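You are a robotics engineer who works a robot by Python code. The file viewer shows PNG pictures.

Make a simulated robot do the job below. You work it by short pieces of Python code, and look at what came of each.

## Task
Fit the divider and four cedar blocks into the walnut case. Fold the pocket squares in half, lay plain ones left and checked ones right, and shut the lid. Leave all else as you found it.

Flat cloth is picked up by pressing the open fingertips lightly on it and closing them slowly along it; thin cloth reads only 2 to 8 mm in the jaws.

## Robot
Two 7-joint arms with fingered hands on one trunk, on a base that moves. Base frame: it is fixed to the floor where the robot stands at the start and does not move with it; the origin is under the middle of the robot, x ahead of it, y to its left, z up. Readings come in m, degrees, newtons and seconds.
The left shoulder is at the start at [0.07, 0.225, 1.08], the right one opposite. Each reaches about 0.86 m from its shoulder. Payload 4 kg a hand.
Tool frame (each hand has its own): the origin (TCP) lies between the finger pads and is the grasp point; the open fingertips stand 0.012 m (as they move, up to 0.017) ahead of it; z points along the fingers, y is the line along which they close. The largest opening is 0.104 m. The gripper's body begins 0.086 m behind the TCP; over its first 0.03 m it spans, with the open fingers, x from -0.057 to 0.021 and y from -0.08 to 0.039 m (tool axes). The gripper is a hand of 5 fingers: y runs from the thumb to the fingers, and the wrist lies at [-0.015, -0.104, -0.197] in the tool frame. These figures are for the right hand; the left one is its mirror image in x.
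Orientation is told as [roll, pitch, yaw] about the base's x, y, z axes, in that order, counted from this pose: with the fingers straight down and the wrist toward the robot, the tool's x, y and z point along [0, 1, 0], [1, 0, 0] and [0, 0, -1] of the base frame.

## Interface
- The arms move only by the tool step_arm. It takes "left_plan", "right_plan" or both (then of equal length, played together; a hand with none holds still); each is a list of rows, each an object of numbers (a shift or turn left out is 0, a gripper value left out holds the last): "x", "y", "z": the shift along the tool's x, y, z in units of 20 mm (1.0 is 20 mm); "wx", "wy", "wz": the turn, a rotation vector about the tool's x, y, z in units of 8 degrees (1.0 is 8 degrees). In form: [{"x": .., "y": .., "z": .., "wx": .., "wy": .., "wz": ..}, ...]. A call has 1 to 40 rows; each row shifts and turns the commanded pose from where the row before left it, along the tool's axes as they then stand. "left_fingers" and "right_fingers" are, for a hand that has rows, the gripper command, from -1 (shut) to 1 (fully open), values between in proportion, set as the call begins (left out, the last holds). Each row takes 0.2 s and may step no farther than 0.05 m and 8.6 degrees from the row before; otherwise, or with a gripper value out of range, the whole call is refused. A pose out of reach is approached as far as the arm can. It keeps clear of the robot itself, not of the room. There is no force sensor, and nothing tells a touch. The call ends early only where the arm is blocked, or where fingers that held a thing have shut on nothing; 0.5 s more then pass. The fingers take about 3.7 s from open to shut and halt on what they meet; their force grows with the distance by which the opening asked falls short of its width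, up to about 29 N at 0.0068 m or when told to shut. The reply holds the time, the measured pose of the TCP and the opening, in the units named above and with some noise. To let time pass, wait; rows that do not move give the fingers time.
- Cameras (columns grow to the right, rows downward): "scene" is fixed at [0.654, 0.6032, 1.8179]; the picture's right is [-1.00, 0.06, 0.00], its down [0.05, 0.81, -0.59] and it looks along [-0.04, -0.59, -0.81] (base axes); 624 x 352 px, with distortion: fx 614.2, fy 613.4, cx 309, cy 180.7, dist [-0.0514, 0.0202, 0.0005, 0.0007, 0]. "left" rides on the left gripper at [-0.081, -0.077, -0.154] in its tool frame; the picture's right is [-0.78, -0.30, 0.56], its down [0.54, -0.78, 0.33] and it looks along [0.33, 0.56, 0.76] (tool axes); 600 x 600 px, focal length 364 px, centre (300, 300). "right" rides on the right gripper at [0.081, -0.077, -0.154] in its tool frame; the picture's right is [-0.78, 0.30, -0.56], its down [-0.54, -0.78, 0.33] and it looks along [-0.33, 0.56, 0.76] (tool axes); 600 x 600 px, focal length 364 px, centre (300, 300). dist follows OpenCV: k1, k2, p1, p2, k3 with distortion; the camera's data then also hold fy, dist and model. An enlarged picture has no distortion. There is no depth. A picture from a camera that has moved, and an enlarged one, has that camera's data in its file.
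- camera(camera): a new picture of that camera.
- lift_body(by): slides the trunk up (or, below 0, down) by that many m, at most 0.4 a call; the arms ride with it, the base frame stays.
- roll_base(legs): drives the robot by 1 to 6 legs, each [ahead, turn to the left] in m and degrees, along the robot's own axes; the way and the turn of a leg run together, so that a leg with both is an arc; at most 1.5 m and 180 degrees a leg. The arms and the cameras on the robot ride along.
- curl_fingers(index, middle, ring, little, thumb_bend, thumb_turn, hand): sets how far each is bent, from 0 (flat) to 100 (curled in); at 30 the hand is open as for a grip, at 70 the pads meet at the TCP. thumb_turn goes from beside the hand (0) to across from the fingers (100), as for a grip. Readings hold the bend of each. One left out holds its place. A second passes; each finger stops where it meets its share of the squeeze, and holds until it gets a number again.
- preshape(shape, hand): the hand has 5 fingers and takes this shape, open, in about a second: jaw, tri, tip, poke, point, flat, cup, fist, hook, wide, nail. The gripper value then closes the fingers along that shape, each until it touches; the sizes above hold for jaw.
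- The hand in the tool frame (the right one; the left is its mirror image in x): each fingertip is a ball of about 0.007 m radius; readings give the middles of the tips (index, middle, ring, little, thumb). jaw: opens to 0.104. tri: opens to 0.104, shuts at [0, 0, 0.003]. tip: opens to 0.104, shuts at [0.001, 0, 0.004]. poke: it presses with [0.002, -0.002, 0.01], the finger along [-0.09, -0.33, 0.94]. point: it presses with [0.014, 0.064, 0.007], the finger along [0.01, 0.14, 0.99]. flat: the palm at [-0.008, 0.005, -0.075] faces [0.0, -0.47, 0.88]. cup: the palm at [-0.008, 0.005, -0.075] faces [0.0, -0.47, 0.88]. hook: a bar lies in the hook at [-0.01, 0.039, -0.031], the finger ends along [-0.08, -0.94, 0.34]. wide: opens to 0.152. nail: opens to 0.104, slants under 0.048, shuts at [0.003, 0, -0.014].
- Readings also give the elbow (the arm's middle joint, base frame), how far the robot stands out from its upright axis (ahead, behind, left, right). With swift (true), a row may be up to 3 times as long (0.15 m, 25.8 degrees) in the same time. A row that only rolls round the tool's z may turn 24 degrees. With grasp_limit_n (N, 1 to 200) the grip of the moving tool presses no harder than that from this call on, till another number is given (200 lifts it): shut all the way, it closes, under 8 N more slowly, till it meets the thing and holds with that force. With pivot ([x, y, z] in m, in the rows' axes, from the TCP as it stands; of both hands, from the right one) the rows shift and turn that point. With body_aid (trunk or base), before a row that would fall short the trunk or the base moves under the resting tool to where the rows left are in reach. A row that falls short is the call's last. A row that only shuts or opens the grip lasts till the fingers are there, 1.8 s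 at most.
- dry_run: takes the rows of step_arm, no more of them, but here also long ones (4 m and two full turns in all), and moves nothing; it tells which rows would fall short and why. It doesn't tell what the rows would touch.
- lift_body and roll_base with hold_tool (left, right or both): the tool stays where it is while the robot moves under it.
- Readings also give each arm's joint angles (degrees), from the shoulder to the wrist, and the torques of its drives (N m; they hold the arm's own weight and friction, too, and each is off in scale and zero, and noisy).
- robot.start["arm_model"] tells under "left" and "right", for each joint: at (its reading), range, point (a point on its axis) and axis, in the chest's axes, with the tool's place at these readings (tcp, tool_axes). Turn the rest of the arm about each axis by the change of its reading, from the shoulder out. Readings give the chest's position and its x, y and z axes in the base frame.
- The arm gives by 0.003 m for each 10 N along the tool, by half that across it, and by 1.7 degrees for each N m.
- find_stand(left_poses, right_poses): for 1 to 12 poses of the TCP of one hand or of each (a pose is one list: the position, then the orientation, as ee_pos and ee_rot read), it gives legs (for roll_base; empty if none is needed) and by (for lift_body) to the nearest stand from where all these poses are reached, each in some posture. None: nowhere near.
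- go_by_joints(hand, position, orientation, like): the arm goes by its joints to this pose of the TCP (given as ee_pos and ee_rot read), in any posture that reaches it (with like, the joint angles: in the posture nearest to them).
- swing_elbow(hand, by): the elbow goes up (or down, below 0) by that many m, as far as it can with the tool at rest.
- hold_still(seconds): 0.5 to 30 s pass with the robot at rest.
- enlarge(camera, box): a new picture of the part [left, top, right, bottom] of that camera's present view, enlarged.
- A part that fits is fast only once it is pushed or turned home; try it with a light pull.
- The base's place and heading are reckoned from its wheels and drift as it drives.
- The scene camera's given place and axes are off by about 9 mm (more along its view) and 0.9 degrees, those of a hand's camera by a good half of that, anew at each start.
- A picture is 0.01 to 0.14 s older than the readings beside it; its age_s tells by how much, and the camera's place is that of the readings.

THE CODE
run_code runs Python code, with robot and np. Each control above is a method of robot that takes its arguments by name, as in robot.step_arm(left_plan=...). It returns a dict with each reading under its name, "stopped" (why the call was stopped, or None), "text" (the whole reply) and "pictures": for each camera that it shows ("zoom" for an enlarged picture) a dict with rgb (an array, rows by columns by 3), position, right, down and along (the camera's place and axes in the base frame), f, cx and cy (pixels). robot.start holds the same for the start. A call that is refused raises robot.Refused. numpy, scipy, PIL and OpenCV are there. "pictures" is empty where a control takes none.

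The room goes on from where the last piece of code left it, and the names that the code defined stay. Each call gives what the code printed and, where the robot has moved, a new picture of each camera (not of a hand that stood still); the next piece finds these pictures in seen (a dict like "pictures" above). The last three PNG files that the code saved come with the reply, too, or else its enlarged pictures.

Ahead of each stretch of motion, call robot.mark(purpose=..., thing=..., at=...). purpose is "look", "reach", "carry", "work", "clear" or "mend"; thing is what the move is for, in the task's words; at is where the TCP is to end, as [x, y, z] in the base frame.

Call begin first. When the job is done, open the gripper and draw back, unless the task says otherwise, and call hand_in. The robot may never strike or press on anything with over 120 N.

Request:
begin()

```text
The code runs in /workdir/runs/start0.
clock: 0.0
left_ee_pos: [0.6015, 0.2009, 0.9783]
left_ee_rot: [0.2, 0.0, 0.0]
left_gripper_width: 0.1037
left_shape: jaw
left_bend: [30.0, 30.0, 30.0, 30.0, 30.0, 97.0]
left_fingertips: [[-0.0067, 0.0582, 0.0034], [0.0112, 0.0591, 0.0031], [0.0289, 0.0602, -0.0006], [0.0436, 0.0572, -0.0195], [0.0002, -0.0599, 0.0021]]
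left_joint angles: [73.0, 39.0, -48.8, 101.2, 51.5, -97.3, 44.4]
left_joint torques: [17.42, 2.27, 6.11, 1.75, -0.58, 0.67, 0.03]
left_elbow: [0.328, 0.421, 1.015]
right_ee_pos: [0.4116, -0.2574, 0.9633]
right_ee_rot: [-0.1, 0.1, -0.1]
right_gripper_width: 0.1037
right_shape: jaw
right_bend: [30.0, 30.0, 30.0, 30.0, 30.0, 97.0]
right_fingertips: [[0.0055, 0.0576, 0.0026], [-0.0114, 0.0586, 0.0041], [-0.0281, 0.0596, 0.0003], [-0.0429, 0.0576, -0.0188], [-0.0003, -0.0584, 0.0013]]
right_joint angles: [56.8, 66.9, -32.0, 140.4, 68.1, -100.2, 58.7]
right_joint torques: [9.25, 4.81, 5.95, -1.34, -0.58, 0.34, 0.06]
right_elbow: [0.196, -0.524, 1.018]
trunk travel left (down, up): [-0.575, 0.365]
robot x, y, heading: [0.0029, 0.0068, -0.1]
stands out: [0.68, 0.27, 0.5, 0.6]
chest position: [0.0002, 0.0, 1.0802]
chest axes: [[1.0, 0.0, -0.0002], [0.0, 1.0, 0.0], [0.0002, 0.0, 1.0]]
at 0 s; pictures: scene, right, left
```

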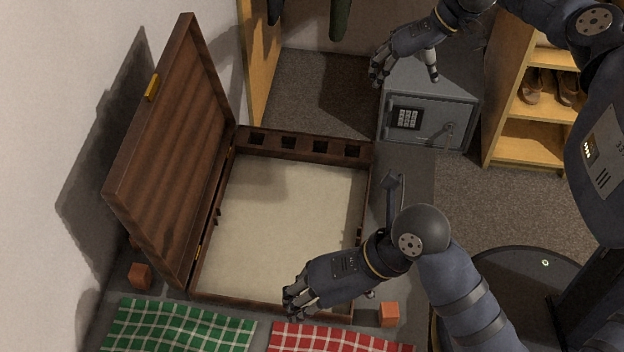

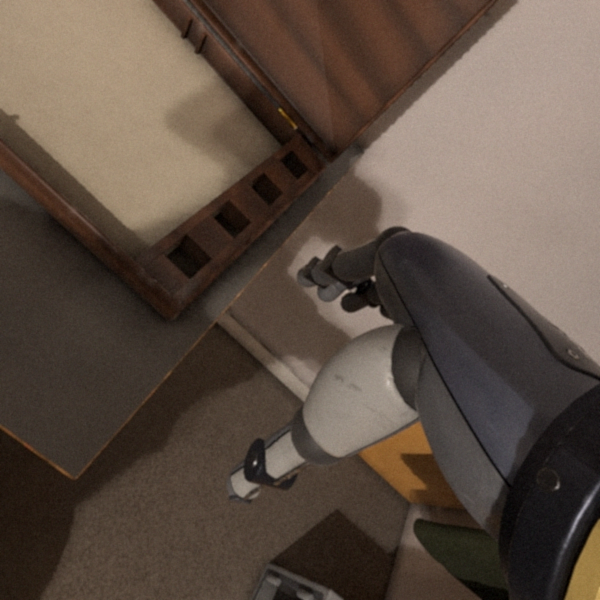

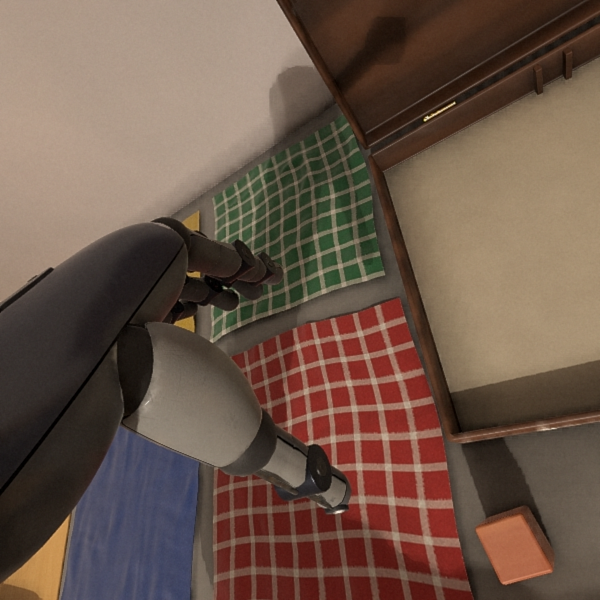

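```python
import numpy as np, cv2, json
from PIL import Image
print(robot.start.keys())
for k,v in robot.start['pictures'].items():
    print(k, {a:(b if a!='rgb' else b.shape) for a,b in v.items()})
print(json.dumps(robot.start['arm_model'],default=str))
r=robot.enlarge(camera='scene', box=[80,0,440,352])
print(r['text'])
z=r['pictures']['zoom']; print({a:(b if a!='rgb' else b.shape) for a,b in z.items()})
```

```text
dict_keys(['stopped', 'text', 'clock', 'left_ee_pos', 'left_ee_rot', 'left_gripper_width', 'left_shape', 'left_bend', 'left_fingertips', 'left_joint angles', 'left_joint torques', 'left_elbow', 'right_ee_pos', 'right_ee_rot', 'right_gripper_width', 'right_shape', 'right_bend', 'right_fingertips', 'right_joint angles', 'right_joint torques', 'right_elbow', 'trunk travel left (down, up)', 'robot x, y, heading', 'stands out', 'chest position', 'chest axes', 'pictures', 'arm_model'])
scene {'position': array([0.654 , 0.6032, 1.8179]), 'right': array([-0.9981,  0.0613,  0.    ]), 'down': array([ 0.0496,  0.8065, -0.5891]), 'along': array([-0.0361, -0.588 , -0.8081]), 'f': 614.2, 'cx': 309.0, 'cy': 180.7, 'fy': 613.4, 'dist': array([-0.0514,  0.0202,  0.0005,  0.0007,  0.    ]), 'model': 'radial', 'age_s': 0.098, 'rgb': (352, 624, 3)}
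right {'position': array([ 0.3355, -0.1763,  1.1178]), 'right': array([ 0.2949, -0.7761,  0.5573]), 'down': array([-0.7784, -0.5334, -0.331 ]), 'along': array([ 0.5542, -0.3362, -0.7615]), 'f': 364.1, 'cx': 300.0, 'cy': 300.0, 'age_s': 0.102, 'rgb': (600, 600, 3)}
left {'position': array([0.5239, 0.1179, 1.1318]), 'right': array([-0.2966, -0.7739, -0.5595]), 'down': array([-0.7753,  0.5373, -0.3321]), 'along': array([ 0.5577,  0.3354, -0.7594]), 'f': 364.1, 'cx': 300.0, 'cy': 300.0, 'age_s': 0.097, 'rgb': (600, 600, 3)}
{"left": {"at": [72.99, 39.0, -48.79, 101.2, 51.5, -97.28, 44.38], "range": [[-66.0, 170.0], [-23.0, 147.0], [-147.0, 147.0], [2.0, 144.0], [-164.0, 164.0], [-115.0, 115.0], [-172.0, 172.0]], "point": [[0.0698, 0.155, 0.0001], [0.0698, 0.225, 0.0001], [0.1434, 0.2873, -0.0224], [0.328, 0.421, -0.0651], [0.3936, 0.3621, -0.0154], [0.4966, 0.2154, 0.0955], [0.5297, 0.2155, 0.0516]], "axis": [[0.0, -1.0, 0.0], [0.2924, 0.0, 0.9563], [-0.7432, -0.6293, 0.2273], [0.1765, -0.5121, -0.8406], [-0.4888, 0.6957, -0.5264], [-0.5587, -0.7131, -0.4235], [-0.6026, -0.0018, 0.798]], "slides": [false, false, false, false, false, false, false], "tcp": [0.6012, 0.2009, -0.1016], "tool_axes": [[0.0008, 1.0, 0.0029], [1.0, -0.0008, 0.001], [0.001, 0.0029, -1.0]]}, "right": {"at": [56.78, 66.9, -32.03, 140.41, 68.11, -100.21, 58.74], "range": [[-66.0, 170.0], [-23.0, 147.0], [-147.0, 147.0], [2.0, 144.0], [-164.0, 164.0], [-115.0, 115.0], [-172.0, 172.0]], "point": [[0.0698, -0.155, 0.0001], [0.0698, -0.225, 0.0001], [0.1023, -0.316, -0.0212], [0.1956, -0.5243, -0.062], [0.2433, -0.4494, -0.0135], [0.3072, -0.272, 0.0808], [0.3402, -0.2721, 0.0368]], "axis": [[0.0, -1.0, 0.0], [-0.5477, 0.0, -0.8367], [0.3283, -0.9198, -0.2149], [-0.362, -0.3327, 0.8708], [0.3029, 0.8415, 0.4474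], [0.683, -0.5191, 0.5138], [0.6004, -0.0016, -0.7997]], "slides": [false, false, false, false, false, false, false], "tcp": [0.4113, -0.2573, -0.1167], "tool_axes": [[0.0012, 1.0, -0.0011], [1.0, -0.0012, -0.0018], [-0.0018, -0.0011, -1.0]]}}
0.98 times; it has an f, cx and cy of its own
{'position': array([0.654 , 0.6032, 1.8179]), 'right': array([-0.9981,  0.0613,  0.    ]), 'down': array([ 0.0496,  0.8065, -0.5891]), 'along': array([-0.0361, -0.588 , -0.8081]), 'f': 603.5, 'cx': 322.6, 'cy': 179.9, 'age_s': 0.098, 'rgb': (350, 624, 3)}
at 0 s; pictures: 002_zoom.png
```

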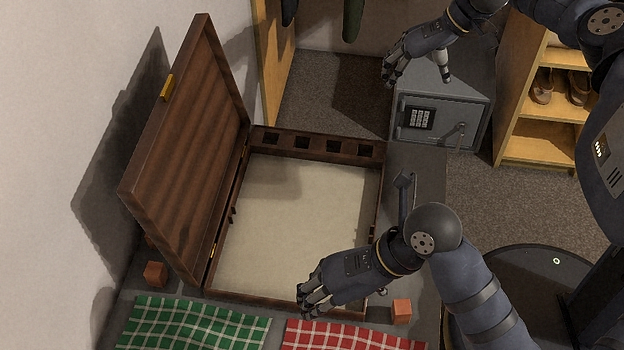

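```python
def zoom(cam, box, name=None):
    r=robot.enlarge(camera=cam, box=box)
    z=r['pictures']['zoom']
    if name: Image.fromarray(z['rgb']).save(name)
    return z
Z1=zoom('scene',[210,100,410,212],'z1.png')
Z2=zoom('scene',[280,165,480,352],'z2.png')
Z3=zoom('scene',[80,200,280,312],'z3.png')
```

```text
at 0 s; pictures: z1.png, z2.png, z3.png
```

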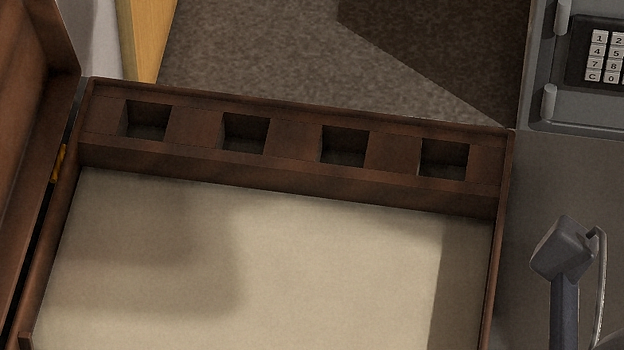

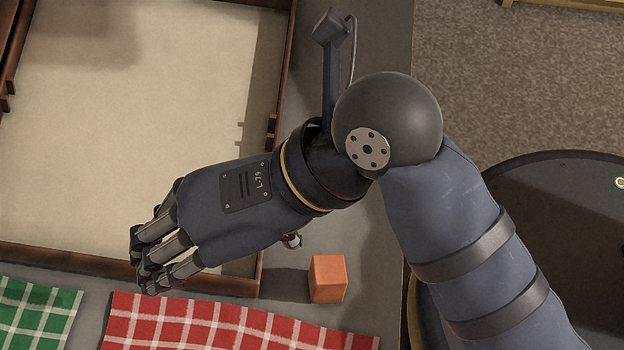

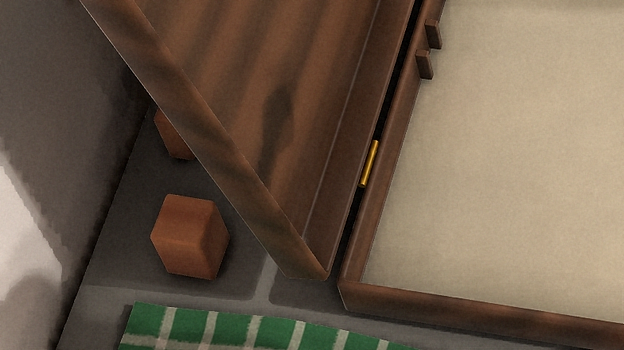

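```python
S0={k:v for k,v in robot.start['pictures'].items()}
Z4=zoom('left',[0,300,300,600],'z1.png')
Z5=zoom('left',[130,60,430,360],'z2.png')
Z6=zoom('right',[100,0,400,300],'z3.png')
```

```text
at 0 s; pictures: z1.png, z2.png, z3.png
```

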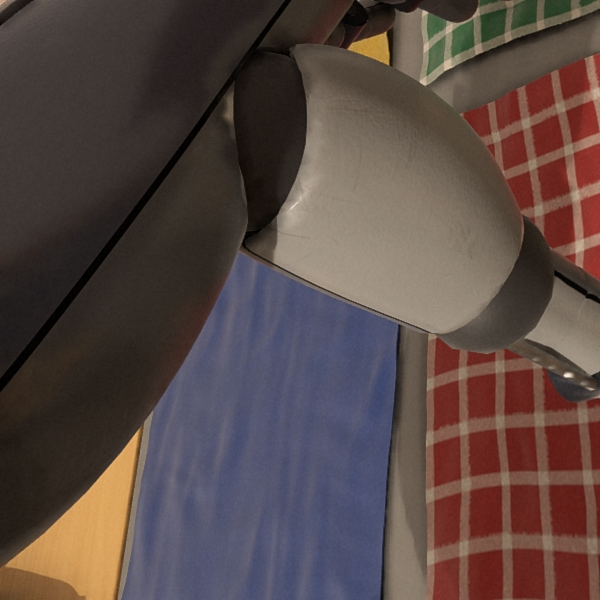

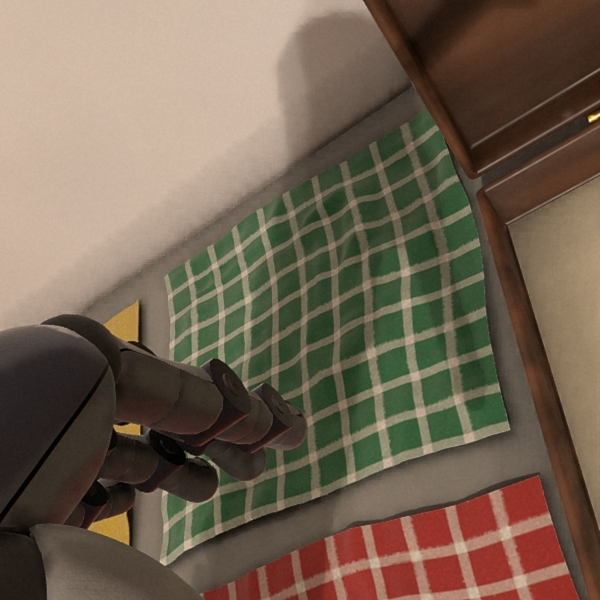

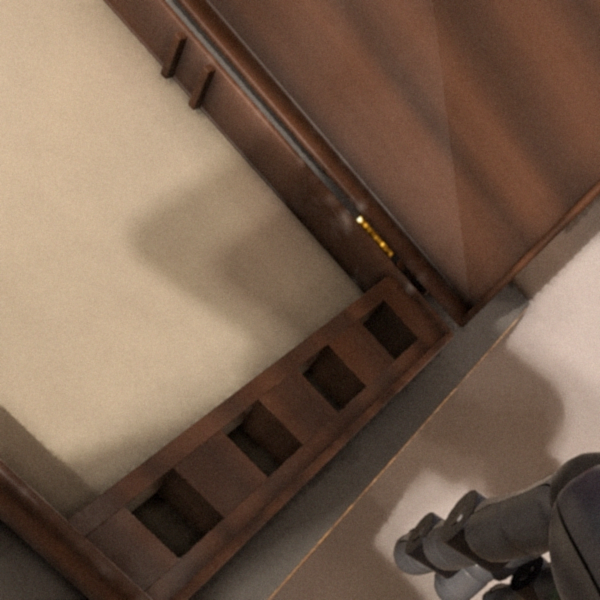

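```python
from scipy.spatial.transform import Rotation as Rot
def ray(P,u,v):
    f=P['f']; fy=P.get('fy',f)
    x=(u-P['cx'])/f; y=(v-P['cy'])/fy
    if P.get('dist') is not None:
        K=np.array([[f,0,P['cx']],[0,fy,P['cy']],[0,0,1.]])
        x,y=cv2.undistortPoints(np.array([[[u,v]]],float),K,np.array(P['dist']))[0,0]
    d=np.array(P['along'])+x*np.array(P['right'])+y*np.array(P['down'])
    return np.array(P['position']),d/np.linalg.norm(d)
def onz(P,u,v,z):
    o,d=ray(P,u,v); return o+d*(z-o[2])/d[2]
def tri(*obs):
    A=np.zeros((3,3));b=np.zeros(3);rs=[]
    for P,u,v in obs:
        o,d=ray(P,u,v);M=np.eye(3)-np.outer(d,d);A+=M;b+=M@o;rs.append((o,d))
    p=np.linalg.solve(A,b)
    return p,[float(np.linalg.norm(np.cross(p-o,d))) for o,d in rs]
def proj(P,p):
    q=np.array(p,float)-np.array(P['position'])
    z=q@P['along'];x=q@P['right']/z;y=q@P['down']/z
    f=P['f']; fy=P.get('fy',f)
    if P.get('dist') is not None:
        k1,k2,p1,p2,k3=P['dist'];r2=x*x+y*y;k=1+k1*r2+k2*r2*r2+k3*r2**3
        x,y=x*k+2*p1*x*y+p2*(r2+2*x*x),y*k+p1*(r2+2*y*y)+2*p2*x*y
    return np.array([P['cx']+f*x,P['cy']+fy*y])
np.set_printoptions(precision=4,suppress=True,linewidth=150)
L=S0['left'];R_=S0['right'];Sc=S0['scene']
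print('near right top corner',tri((Z1,515,130),(R_,172,319)))
print('far right top corner',tri((Z1,90,77),(Z6,452,330)))
print('near left top',tri((Z2,257,283),(L,453,436)))
print('far left top',tri((Z3,339,281),(L,370,155)))
print('green corner near right',tri((Z2,83,291),(Z5,510,430)))
print('red corner',tri((Z2,113,292),(Z5,540,474)))
print('green far',tri((Z3,134,303),(Z5,428,111)))
print('block top',tri((Z2,328,269),(L,514,547)))
```

```text
near right top corner (array([ 0.462 , -0.2066,  0.827 ]), [0.0048170460578718325, 0.004817046057871835])
far right top corner (array([ 0.7499, -0.2701,  0.8316]), [0.001275250999138911, 0.0012752509991387872])
near left top (array([0.5593, 0.1761, 0.8295]), [0.003622419418650815, 0.0036224194186506562])
far left top (array([0.8382, 0.1115, 0.842 ]), [0.00548598657328636, 0.005485986573286304])
green corner near right (array([0.7203, 0.1641, 0.8113]), [0.004308549872228324, 0.0043085498722280485])
red corner (array([0.6932, 0.1635, 0.8042]), [0.004983404684930022, 0.004983404684930112])
green far (array([0.9591, 0.1065, 0.8155]), [0.0039143929626386225, 0.0039143929626385575])
block top (array([0.4913, 0.1724, 0.8402]), [0.000920378506288174, 0.0009203785062881324])
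at 0 s; pictures: none, as the robot has not moved
```

```python
def projN(P,pts):
    q=pts-np.array(P['position'])
    z=q@P['along'];x=q@P['right']/z;y=q@P['down']/z
    f=P['f']; fy=P.get('fy',f)
    if P.get('dist') is not None:
        k1,k2,p1,p2,k3=P['dist'];r2=x*x+y*y;k=1+k1*r2+k2*r2*r2+k3*r2**3
        x,y=x*k+2*p1*x*y+p2*(r2+2*x*x),y*k+p1*(r2+2*y*y)+2*p2*x*y
    u=P['cx']+f*x;v=P['cy']+fy*y
    u=np.where(z>0.01,u,-1000);v=np.where(z>0.01,v,-1000)
    return u,v
def topview(P,z,xr=(0.3,1.15),yr=(-0.4,0.9),res=0.0015,grid=0.1,name=None):
    xs=np.arange(xr[1],xr[0],-res);ys=np.arange(yr[1],yr[0],-res)
    X,Y=np.meshgrid(xs,ys,indexing='ij')
    pts=np.stack([X,Y,np.full_like(X,z)],-1)
    u,v=projN(P,pts)
    im=cv2.remap(P['rgb'],u.astype(np.float32),v.astype(np.float32),cv2.INTER_LINEAR)
    im=np.ascontiguousarray(im)
    if grid:
        for x in np.arange(np.ceil(xr[0]/grid)*grid,xr[1],grid):
            r=int(round((xr[1]-x)/res));ov=im.copy();cv2.line(ov,(0,r),(im.shape[1],r),(0,255,255),1);im=cv2.addWeighted(ov,.35,im,.65,0);cv2.putText(im,'%.2f'%x,(0,r-2),0,0.4,(255,255,0),1)
        for y in np.arange(np.ceil(yr[0]/grid)*grid,yr[1],grid):
            c=int(round((yr[1]-y)/res));ov=im.copy();cv2.line(ov,(c,0),(c,im.shape[0]),(0,255,255),1);im=cv2.addWeighted(ov,.35,im,.65,0);cv2.putText(im,'%.2f'%y,(c+2,12),0,0.4,(255,255,0),1)
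    if name: Image.fromarray(im).save(name)
    return im
topview(L,0.80,name='z1.png');topview(Sc,0.80,name='z2.png');topview(R_,0.80,name='z3.png');
```

```text
at 0 s; pictures: z1.png, z2.png, z3.png
```

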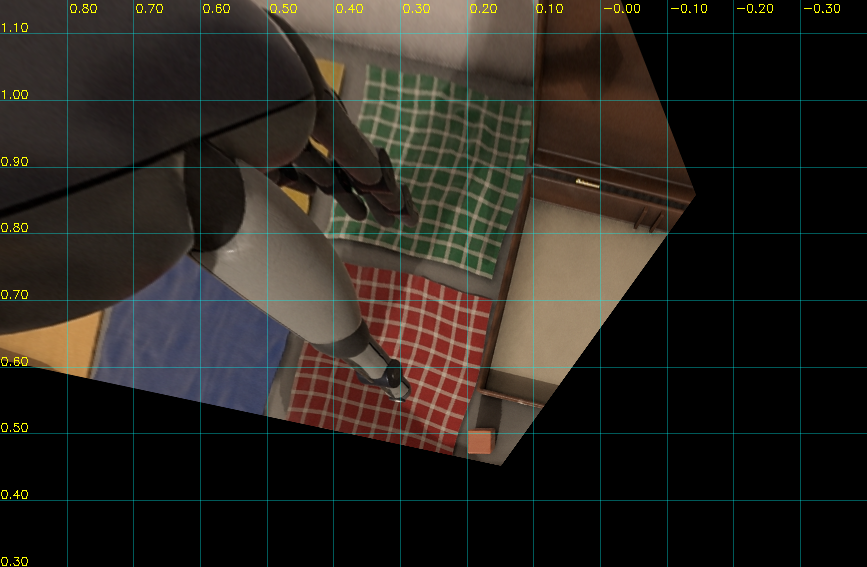

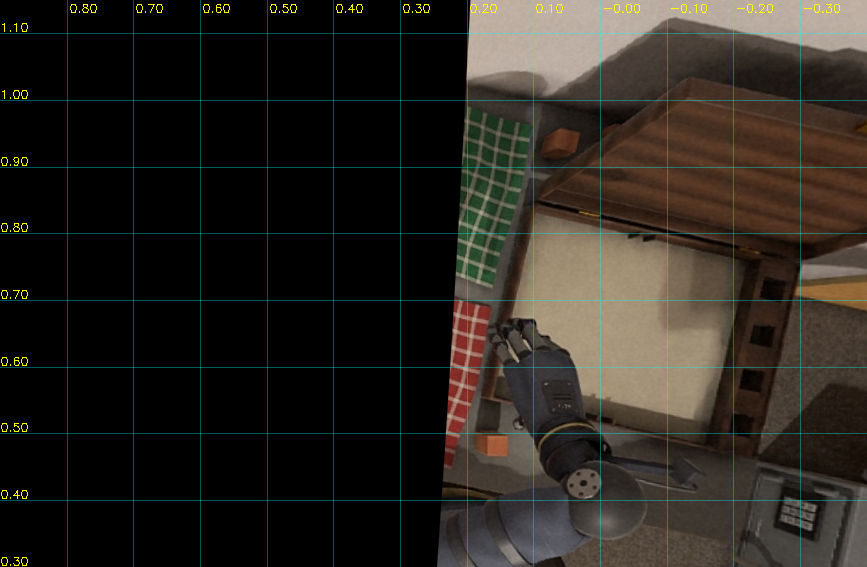

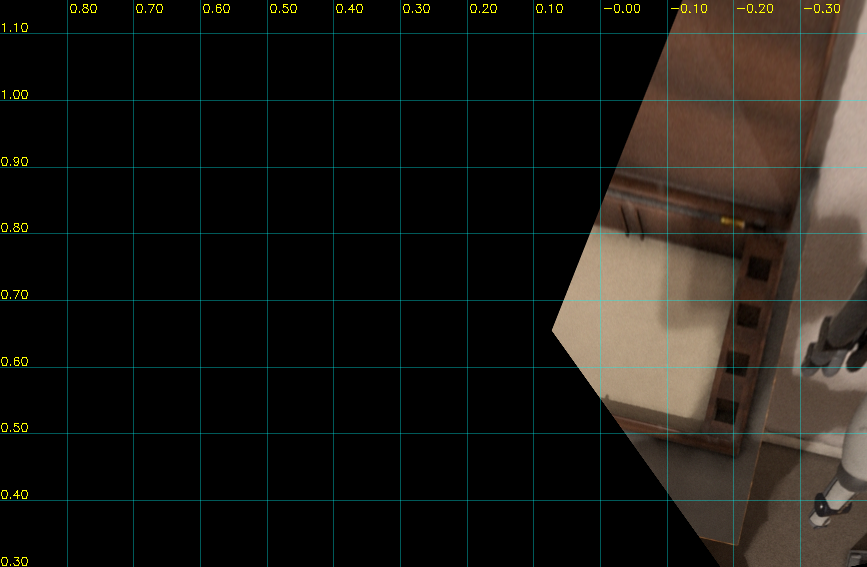

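```python
Z7=zoom('scene',[110,215,210,271],'z1.png')
Z8=zoom('left',[400,400,600,600],'z2.png')
Z9=zoom('right',[0,150,340,490],'z3.png')
```

```text
at 0 s; pictures: z1.png, z2.png, z3.png
```

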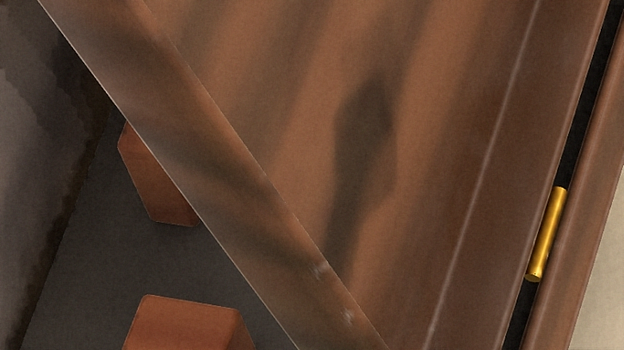

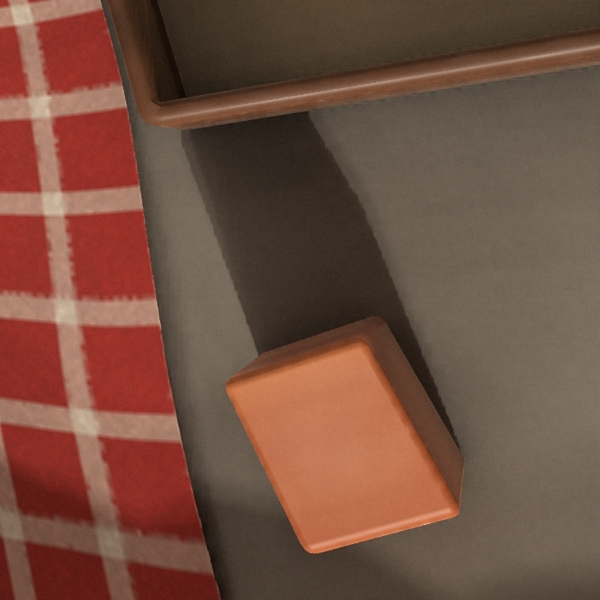

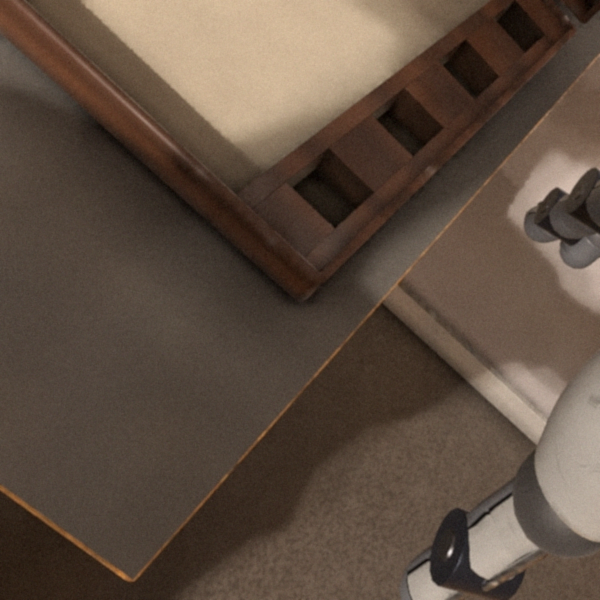

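```python
R0=np.array([[0,1,0],[1,0,0],[0,0,-1.]]).T
def Rm(rpy): return Rot.from_euler('xyz',rpy,degrees=True).as_matrix()@R0
def rpy_of(R): return Rot.from_matrix(R@R0.T).as_euler('xyz',degrees=True)
ST=dict(robot.start)
def upd(r):
    global ST
    for k,v in r.items():
        if k not in('pictures',): ST[k]=v
    return r
def cur(h): return np.array(ST[h+'_ee_pos'],float),Rm(ST[h+'_ee_rot'])
# hand camera in tool frame
CAMT={}
for h in('left','right'):
    p,R=cur(h);P=S0[h]
    CAMT[h]=dict(position=R.T@(P['position']-p),right=R.T@P['right'],down=R.T@P['down'],along=R.T@P['along'])
print(CAMT)
def camat(h,p,R):
    c=CAMT[h]
    return dict(position=np.array(p)+R@c['position'],right=R@c['right'],down=R@c['down'],along=R@c['along'],f=364.1,cx=300.,cy=300.)
for nm,(u,v,z) in dict(base_front=(432,330,0.25),base_r=(490,247,0.25),wardrobe=(262,128,0.0),wardrobe2=(282,48,0.0),shelf=(482,166,0),safe=(378,140,0)).items():
    print(nm,onz(Sc,u,v,z))
print('table corner',onz(R_,77,478,0.80),onz(R_,0,428,0.80),onz(R_,360,148,0.80))
print('table edge scene',onz(Sc,436,160,0.80),onz(Sc,430,340,0.80))
print('wall edge',onz(Z3,60,350,0.80),onz(Z3,150,105,0.80),onz(Z5,85,312,0.80),onz(Z5,412,88,0.80))
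```

```text
{'left': {'position': array([-0.0825, -0.0776, -0.1538]), 'right': array([-0.7758, -0.2966,  0.5568]), 'down': array([ 0.5361, -0.7753,  0.334 ]), 'along': array([0.3327, 0.5577, 0.7606])}, 'right': {'position': array([ 0.0807, -0.0765, -0.1545]), 'right': array([-0.7766,  0.2953, -0.5565]), 'down': array([-0.5342, -0.7769,  0.3333]), 'along': array([-0.3339,  0.5561,  0.7611])}}
base_front [ 0.284  -0.0202  0.25  ]
base_r [ 0.0677 -0.2641  0.25  ]
wardrobe [ 0.7406 -0.9858  0.    ]
wardrobe2 [ 0.6464 -1.4429  0.    ]
shelf [-0.0774 -0.748   0.    ]
safe [ 0.2956 -0.8972  0.    ]
table corner [ 0.3338 -0.2069  0.8   ] [ 0.3444 -0.1488  0.8   ] [ 0.8903 -0.3207  0.8   ]
table edge scene [ 0.3382 -0.175   0.8   ] [0.4205 0.2164 0.8   ]
wall edge [1.0009 0.13   0.8   ] [ 0.9679 -0.032   0.8   ] [1.0967 0.4467 0.8   ] [1.0173 0.1021 0.8   ]
at 0 s; pictures: none, as the robot has not moved
```

```python
TH=np.radians(-11.6)
A_=np.array([np.cos(TH),np.sin(TH),0]);B_=np.array([-np.sin(TH),np.cos(TH),0])
def W(a,b,z): return A_*a+B_*b+np.array([0,0,z])
def T(p): p=np.array(p); return np.array([p@A_,p@B_,p[2]])
def preview(h,p,rpy,name):
    P=camat(h,p,Rm(rpy)); im=S0[h]['rgb'].copy()
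    for a in np.arange(0.37,0.98,0.1):
        for b in np.arange(-0.1,1.6,0.1):
            q=W(a,b,0.8)
            if (q-P['position'])@P['along']>0.05:
                u,v=proj(P,q)
                if 0<=u<600 and 0<=v<600:
                    cv2.circle(im,(int(u),int(v)),2,(0,255,255),-1)
                    if abs(a-0.37)<.01 or abs(a-0.97)<.01: cv2.putText(im,'%.1f'%b,(int(u),int(v)),0,0.4,(255,255,0),1)
    Image.fromarray(im).save(name)
preview('left',[0.55,0.55,1.22],[0,0,20],'z1.png')
preview('left',[0.55,0.60,1.22],[0,10,45],'z2.png')
preview('left',[0.60,0.65,1.22],[0,0,-10],'z3.png')
for nm,p in dict(nr=[0.462,-0.2066,0.827],fr=[0.7499,-0.2701,0.8316],nl=[0.5593,0.1761,0.8295],fl=[0.8382,0.1115,0.842]).items(): print(nm,T(p))
```

```text
nr [ 0.4941 -0.1095  0.827 ]
fr [ 0.7889 -0.1138  0.8316]
nl [0.5125 0.285  0.8295]
fl [0.7987 0.2778 0.842 ]
at 0 s; pictures: z1.png, z2.png, z3.png
```

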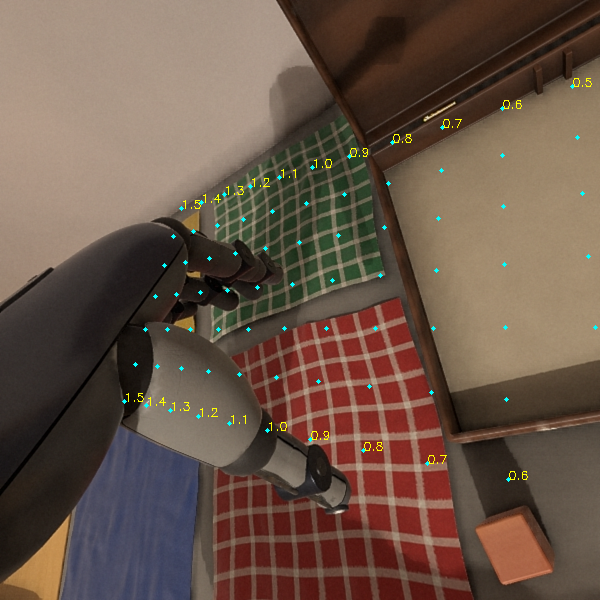

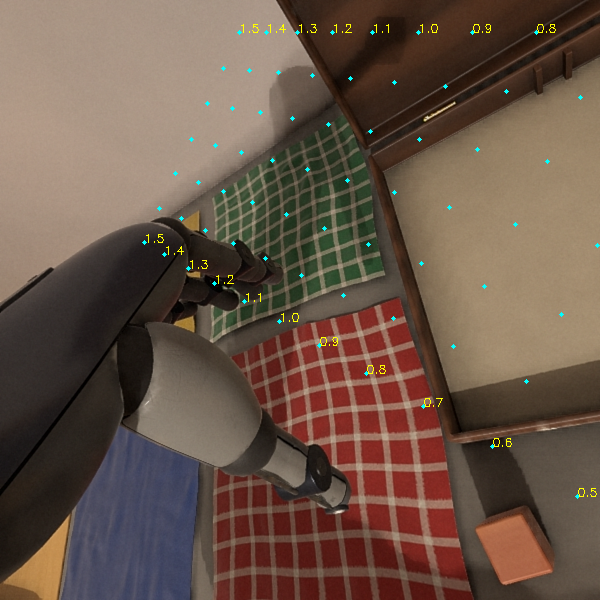

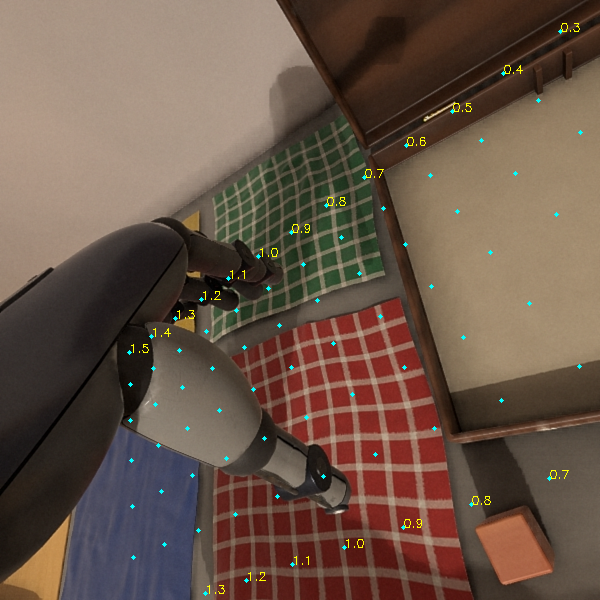

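```python
from scipy.spatial.transform import Slerp
def rows_from(p0,R0_,poses):
    rows=[];p=p0;R=R0_
    for q,Q in poses:
        d=R.T@(q-p)/0.02
        w=Rot.from_matrix(R.T@Q).as_rotvec(degrees=True)/8
        rows.append(dict(x=float(d[0]),y=float(d[1]),z=float(d[2]),wx=float(w[0]),wy=float(w[1]),wz=float(w[2])))
        p,R=q,Q
    return rows
def asR(r):
    r=np.array(r,float)
    return r if r.shape==(3,3) else Rm(r)
def dense(p0,R0_,wps,blend=0.0):
    P=[np.array(p0,float)];Rs=[R0_]
    for w in wps:
        P.append(np.array(w[0],float));Rs.append(Rs[-1] if w[1] is None else asR(w[1]))
    pts=[];qs=[]
    for i in range(len(P)-1):
        sl=Slerp([0,1],Rot.from_matrix([Rs[i],Rs[i+1]]))
        ang=np.degrees((Rot.from_matrix(Rs[i]).inv()*Rot.from_matrix(Rs[i+1])).magnitude())
        n=max(2,int(max(np.linalg.norm(P[i+1]-P[i])/0.001,ang/0.2)))
        t=np.linspace(0,1,n+1)[(0 if i==0 else 1):]
        pts+=list(P[i]+np.outer(t,P[i+1]-P[i]));qs+=list(sl(t).as_quat())
    pts=np.array(pts);qs=np.array(qs)
    for i in range(1,len(qs)):
        if qs[i]@qs[i-1]<0: qs[i]*=-1
    if blend>0 and len(wps)>1:
        k=int(blend/0.001);N=len(pts);o=pts.copy();oq=qs.copy()
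        for i in range(N):
            m=min(k,i,N-1-i)
            o[i]=pts[i-m:i+m+1].mean(0);oq[i]=qs[i-m:i+m+1].mean(0)
        pts=o;qs=oq/np.linalg.norm(oq,axis=1)[:,None]
    return pts,Rot.from_quat(qs)
def sample(p0,R0_,wps,v=0.04,w=7.0,blend=0.03,n=None,ease=True):
    pts,rs=dense(p0,R0_,wps,blend)
    dl=np.linalg.norm(np.diff(pts,axis=0),axis=1)/v
    da=np.degrees((rs[:-1].inv()*rs[1:]).magnitude())/w
    s=np.r_[0,np.cumsum(np.maximum(np.maximum(dl,da),1e-9))]
    if n is None:
        n=max(1,int(np.ceil(s[-1]+(1.2 if ease and s[-1]>1.5 else 0))))
    wt=np.ones(n)
    if ease and n>=3: wt[0]=0.5;wt[-1]=0.4
    t=np.cumsum(wt)/wt.sum()*s[-1]
    out=[]
    for x in t:
        i=min(np.searchsorted(s,x),len(s)-1)
        out.append((pts[i],rs[int(i)].as_matrix()))
    out[-1]=(pts[-1],rs[-1].as_matrix())
    return out
def brief(r,hs=('left','right')):
    for h in hs:
        print(h,'pos',np.array(r[h+'_ee_pos']),'T',T(r[h+'_ee_pos']),'rot',r[h+'_ee_rot'],'w',r[h+'_gripper_width'],'q',r[h+'_joint angles'],'elb',r[h+'_elbow'])
    print('stopped',r['stopped'],'clock',r['clock'],'chest',r.get('chest position'),'base',r.get('robot x, y, heading'))
LAST={}
def move(h,wps,v=0.04,w=7.0,blend=0.03,fingers=None,dry=False,n=None,pad=0,quiet=False,**kw):
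    p,R=cur(h)
    poses=sample(p,R,wps,v,w,blend,n)
    rows=rows_from(p,R,poses)+[{}]*0+[dict(x=0.)]*pad
    if dry:
        r=robot.dry_run(**{h+'_plan':rows});print(len(rows),r['text']);return r
    for i in range(0,len(rows),40):
        a={h+'_plan':rows[i:i+40]}
        if fingers is not None: a[h+'_fingers']=fingers
        r=upd(robot.step_arm(**a,**kw))
        LAST.update(r.get('pictures',{}))
        if r['stopped']: break
    if not quiet: brief(r,(h,))
    return r
move('left',[([0.55,0.55,1.18],[0,5,45])],dry=True)
```

```text
12 every row is in reach
left fingertips at the last pose, as now bent (base frame): [[0.595, 0.587, 1.172], [0.583, 0.599, 1.171], [0.572, 0.612, 1.175], [0.561, 0.622, 1.194], [0.508, 0.509, 1.183]]
at 0 s; pictures: scene
```

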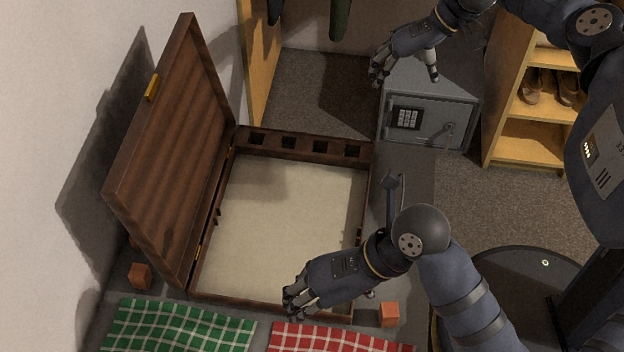

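```python
robot.mark(purpose='look',thing='divider',at=[0.55,0.55,1.18])
r=move('left',[([0.575,0.37,1.12],[0,2,20])])
V1=dict(r['pictures']); print(V1.keys())
Image.fromarray(V1['left']['rgb']).save('z1.png')
r=move('left',[([0.55,0.55,1.18],[0,5,45])])
V2=dict(r['pictures'])
print(r['text'])
```

```text
left pos [0.5744 0.3702 1.1203] T [0.4882 0.4781 1.1203] rot [-0.2, 1.8, 19.9] w 0.1037 q [96.9, 52.6, -54.4, 87.6, 62.9, -107.7, 41.9] elb [0.28, 0.477, 1.116]
stopped None clock 1.8 chest [0.0001, -0.0, 1.0787] base [0.0029, 0.0068, -0.1]
dict_keys([])
Traceback (most recent call last):
  File "code10", line 5, in <module>
    Image.fromarray(V1['left']['rgb']).save('z1.png')
                    ~~^^^^^^^^
KeyError: 'left'
at 2 s; pictures: scene, left
```

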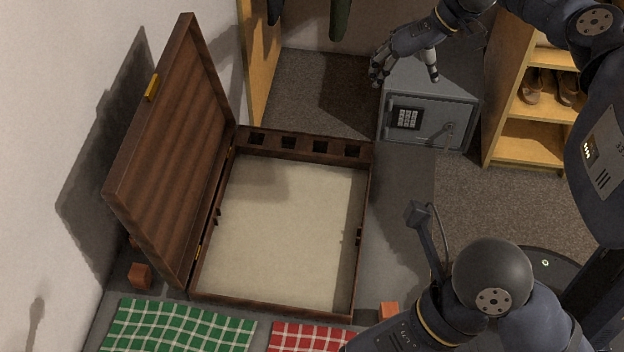

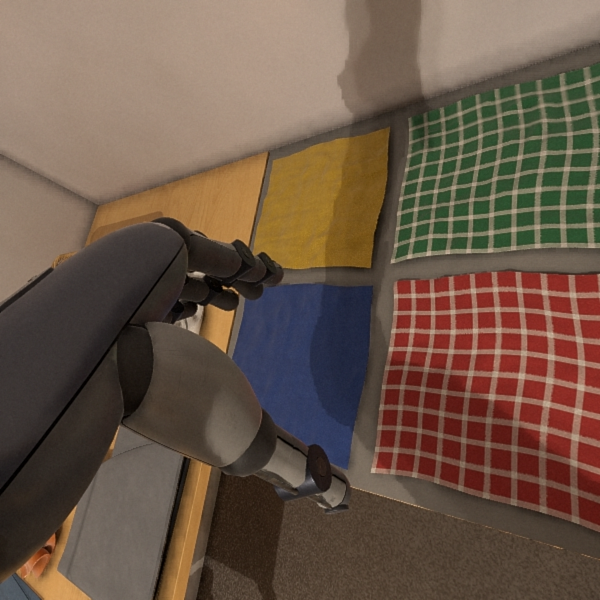

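```python
V1=dict(seen)
Za=zoom('scene',[90,0,290,200],'z1.png')
Zb=zoom('scene',[90,170,410,350],'z2.png')
Zc=zoom('left',[0,130,300,430],'z3.png')
```

```text
at 2 s; pictures: z1.png, z2.png, z3.png
```

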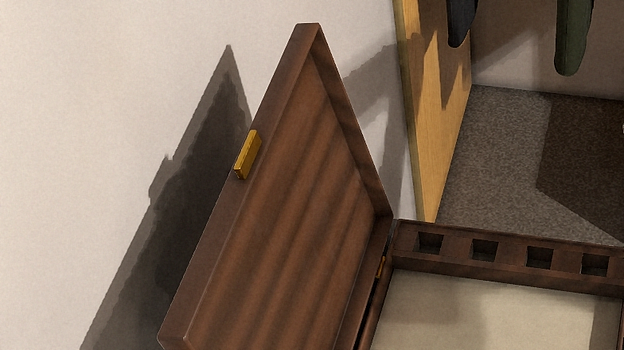

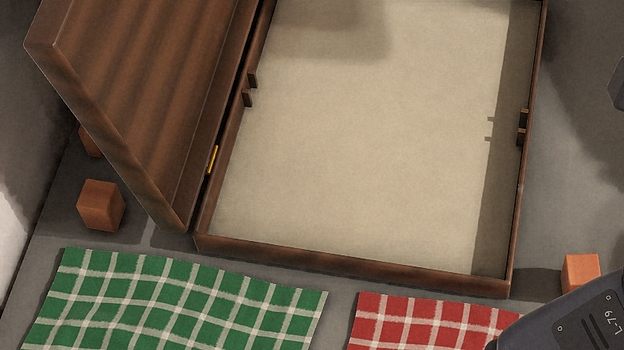

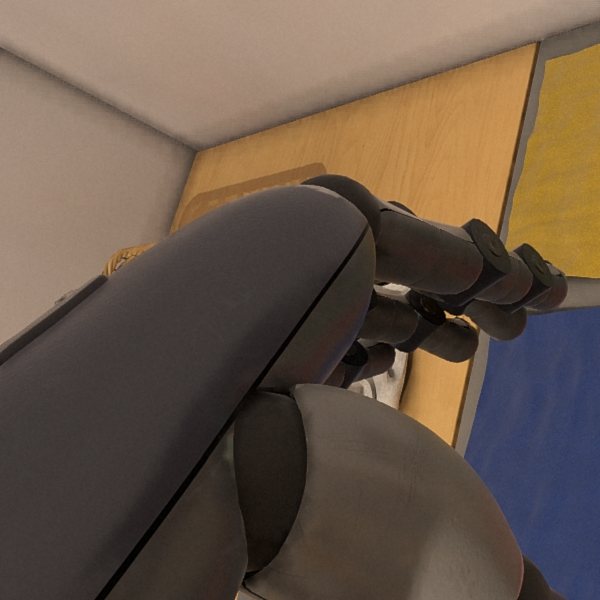

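```python
def topT(P,z,ar=(0.3,1.05),br=(-0.2,1.2),res=0.0015,grid=0.1,name=None):
    As=np.arange(ar[1],ar[0],-res);Bs=np.arange(br[1],br[0],-res)
    X,Y=np.meshgrid(As,Bs,indexing='ij')
    pts=X[...,None]*A_+Y[...,None]*B_+np.array([0,0,z])
    u,v=projN(P,pts)
    im=np.ascontiguousarray(cv2.remap(P['rgb'],u.astype(np.float32),v.astype(np.float32),cv2.INTER_LINEAR))
    if grid:
        ov=im.copy()
        for x in np.arange(np.ceil(ar[0]/grid)*grid,ar[1],grid):
            r=int(round((ar[1]-x)/res));cv2.line(ov,(0,r),(im.shape[1],r),(0,255,255),1)
        for y in np.arange(np.ceil(br[0]/grid)*grid,br[1],grid):
            c=int(round((br[1]-y)/res));cv2.line(ov,(c,0),(c,im.shape[0]),(0,255,255),1)
        im=cv2.addWeighted(ov,.3,im,.7,0)
        for x in np.arange(np.ceil(ar[0]/grid)*grid,ar[1],grid):
            r=int(round((ar[1]-x)/res));cv2.putText(im,'%.2f'%x,(0,r-2),0,0.4,(255,255,0),1)
        for y in np.arange(np.ceil(br[0]/grid)*grid,br[1],grid):
            c=int(round((br[1]-y)/res));cv2.putText(im,'%.2f'%y,(c+2,12),0,0.4,(255,255,0),1)
    if name: Image.fromarray(im).save(name)
    return im
topT(V1['left'],0.80,ar=(0.1,1.05),br=(0.2,1.6),name='z1.png');topT(V1['scene'],0.80,br=(-0.2,0.5),res=0.001,name='z2.png')
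Zd=zoom('left',[0,380,220,600],'z3.png')
```

```text
at 2 s; pictures: z1.png, z2.png, z3.png
```

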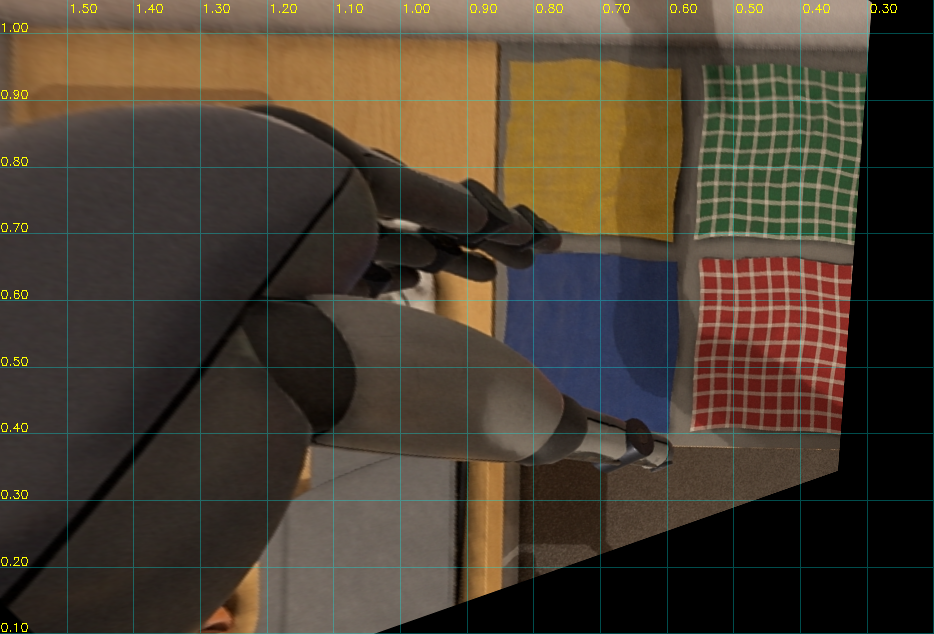

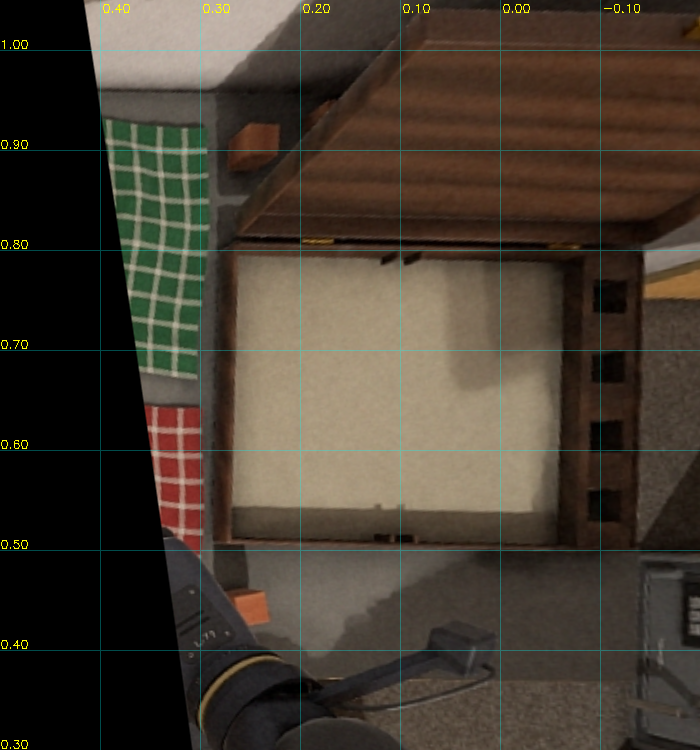

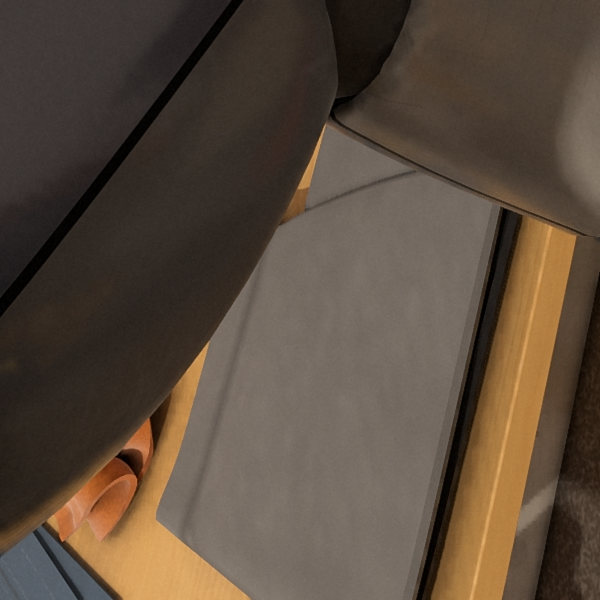

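```python
def onb(P,u,v,b):
    o,d=ray(P,u,v); return o+d*(b-o@B_)/(d@B_)
def ona(P,u,v,a):
    o,d=ray(P,u,v); return o+d*(a-o@A_)/(d@A_)
for nm,(P,u,v,b) in dict(lidL_top_out=(Zb,24,47,0.285),lidL_top_in=(Zb,54,45,0.285),lidL_bot_out=(Zb,162,230,0.285),lidL_bot_in=(Zb,187,232,0.285),
    lidR_top_out=(Za,297,24,-0.113),lidR_top_in=(Za,319,23,-0.113),lidR_bot_in=(Za,394,215,-0.113),caseFLtop=(Zb,194,233,0.285),caseFLbot=(Zb,197,252,0.285),caseNLtop=(Zb,510,282,0.285),caseNLbot=(Zb,509,299,0.285),
    tab1=(Za,234,172,0.11),tab2=(Za,253,129,0.06)).items():
    print(nm,T(onb(P,u,v,b)))
```

```text
lidL_top_out [0.8726 0.285  1.1238]
lidL_top_in [0.8484 0.285  1.1312]
lidL_bot_out [0.8231 0.285  0.8447]
lidL_bot_in [0.7995 0.285  0.8474]
lidR_top_out [ 0.8668 -0.113   1.1208]
lidR_top_in [ 0.8432 -0.113   1.1247]
lidR_bot_in [ 0.7936 -0.113   0.8412]
caseFLtop [0.7931 0.285  0.8473]
caseFLbot [0.7969 0.285  0.8065]
caseNLtop [0.5071 0.285  0.832 ]
caseNLbot [0.5059 0.285  0.7945]
tab1 [0.8608 0.11   1.1365]
tab2 [0.8574 0.06   1.1411]
at 2 s; pictures: none, as the robot has not moved
```

```python
from scipy.optimize import least_squares
AM=robot.start['arm_model']
def fk(h,q,full=False):
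    m=AM[h];R=np.eye(3);t=np.zeros(3);pts=[];axs=[]
    for i in range(7):
        p=np.array(m['point'][i]);ax=np.array(m['axis'][i]);ax=ax/np.linalg.norm(ax)
        pts.append(R@p+t);axs.append(R@ax)
        Ri=Rot.from_rotvec(ax*np.radians(q[i]-m['at'][i])).as_matrix()
        t=R@(p-Ri@p)+t;R=R@Ri
    tcp=R@np.array(m['tcp'])+t;Rt=R@np.array(m['tool_axes']).T
    return (tcp,Rt,np.array(pts),np.array(axs)) if full else (tcp,Rt)
def chest():
    return np.array(ST['chest position']),np.array(ST['chest axes']).T
c,Rc=chest()
p,R=fk('left',ST['left_joint angles']);print(c+Rc@p,rpy_of(Rc@R),ST['left_ee_pos'],ST['left_ee_rot'])
def chest_at(a,b,head,z):
    # head: degrees relative to the table's a axis
    return W(a,b,z),Rot.from_euler('z',np.degrees(TH)+head,degrees=True).as_matrix()
def ik(h,p,R,ch=None,q0=None,reg=0.0005):
    c,Rc=ch if ch is not None else chest()
    pl=Rc.T@(np.array(p)-c);Rl=Rc.T@asR(R)
    q0=np.array(ST[h+'_joint angles'] if q0 is None else q0,float)
    rg=np.array(AM[h]['range']);lo=rg[:,0]+2;hi=rg[:,1]-2
    q=np.clip(q0,lo,hi)
    for it in range(150):
        t,Rt,P,Ax=fk(h,q,True)
        e=np.r_[pl-t,0.25*Rot.from_matrix(Rl@Rt.T).as_rotvec()]
        if np.linalg.norm(e)<2e-4: break
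        J=np.vstack([np.cross(Ax,t-P).T,0.25*Ax.T])
        free=np.ones(7,bool)
        for k in range(3):
            Jf=J*free
            dq=np.degrees(Jf.T@np.linalg.solve(Jf@Jf.T+reg*np.eye(6),e))
            bad=((q<=lo+1e-6)&(dq<0))|((q>=hi-1e-6)&(dq>0))
            if not bad.any(): break
            free&=~bad
        m=np.abs(dq).max()
        if m>10: dq*=10/m
        q=np.clip(q+dq,lo,hi)
    return q,float(np.linalg.norm(e)),(Rc@P.T).T+c
def RT(rpy):
    # orientation given relative to the table frame
    return Rot.from_euler('z',TH).as_matrix()@Rm(rpy)
for k in ['left','right']:
    t,Rt,P,Ax=fk(k,AM[k]['at'],True)
    print(k,[np.round(Rt.T@(x-t),3) for x in P[3:]], np.linalg.norm(P[3]-P[1]),np.linalg.norm(P[5]-P[3]))
print(T(chest()[0]))
```

```text
[0.5741 0.3697 1.1204] [-0.1157  1.8671 19.8059] [0.5744, 0.3702, 1.1203] [-0.2, 1.8, 19.9]
left [array([ 0.22 , -0.273, -0.036]), array([ 0.161, -0.208, -0.086]), array([ 0.015, -0.104, -0.197]), array([ 0.015, -0.071, -0.153])] 0.3306573452987246 0.3106278802683365
right [array([-0.267, -0.215, -0.054]), array([-0.192, -0.168, -0.103]), array([-0.015, -0.104, -0.197]), array([-0.015, -0.071, -0.153])] 0.3305488466172587 0.31064721147951735
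[0.0001 0.     1.0787]
at 2 s; pictures: none, as the robot has not moved
```

```python
def pose6(a,b,z,rpy): return [float(x) for x in list(W(a,b,z))+list(rpy_of(RT(rpy)))]
for ps in ([pose6(0.90,0.25,0.83,[0,0,0])],[pose6(0.90,0.45,0.81,[0,0,0]),pose6(0.45,0.45,0.81,[0,0,0])]):
    r=robot.find_stand(left_poses=ps);print(r['text'])
r=robot.find_stand(left_poses=[pose6(0.90,0.55,0.81,[0,0,0])],right_poses=[pose6(0.90,0.32,0.81,[0,0,0])]);print(r['text'])
Ze=zoom('right',[0,300,300,600],'z1.png')
Zf=zoom('scene',[400,190,624,352],'z2.png')
```

```text
legs: [[0.0, 18.4], [0.2372, 0.0], [0.0, -33.4]]
by: 0.0
legs: [[0.0, 21.8], [0.4039, 0.0], [0.0, -21.8]]
by: 0.2
legs: [[0.0, 21.8], [0.4039, 0.0], [0.0, -21.8]]
by: 0.0
at 2 s; pictures: scene, z1.png, z2.png
```

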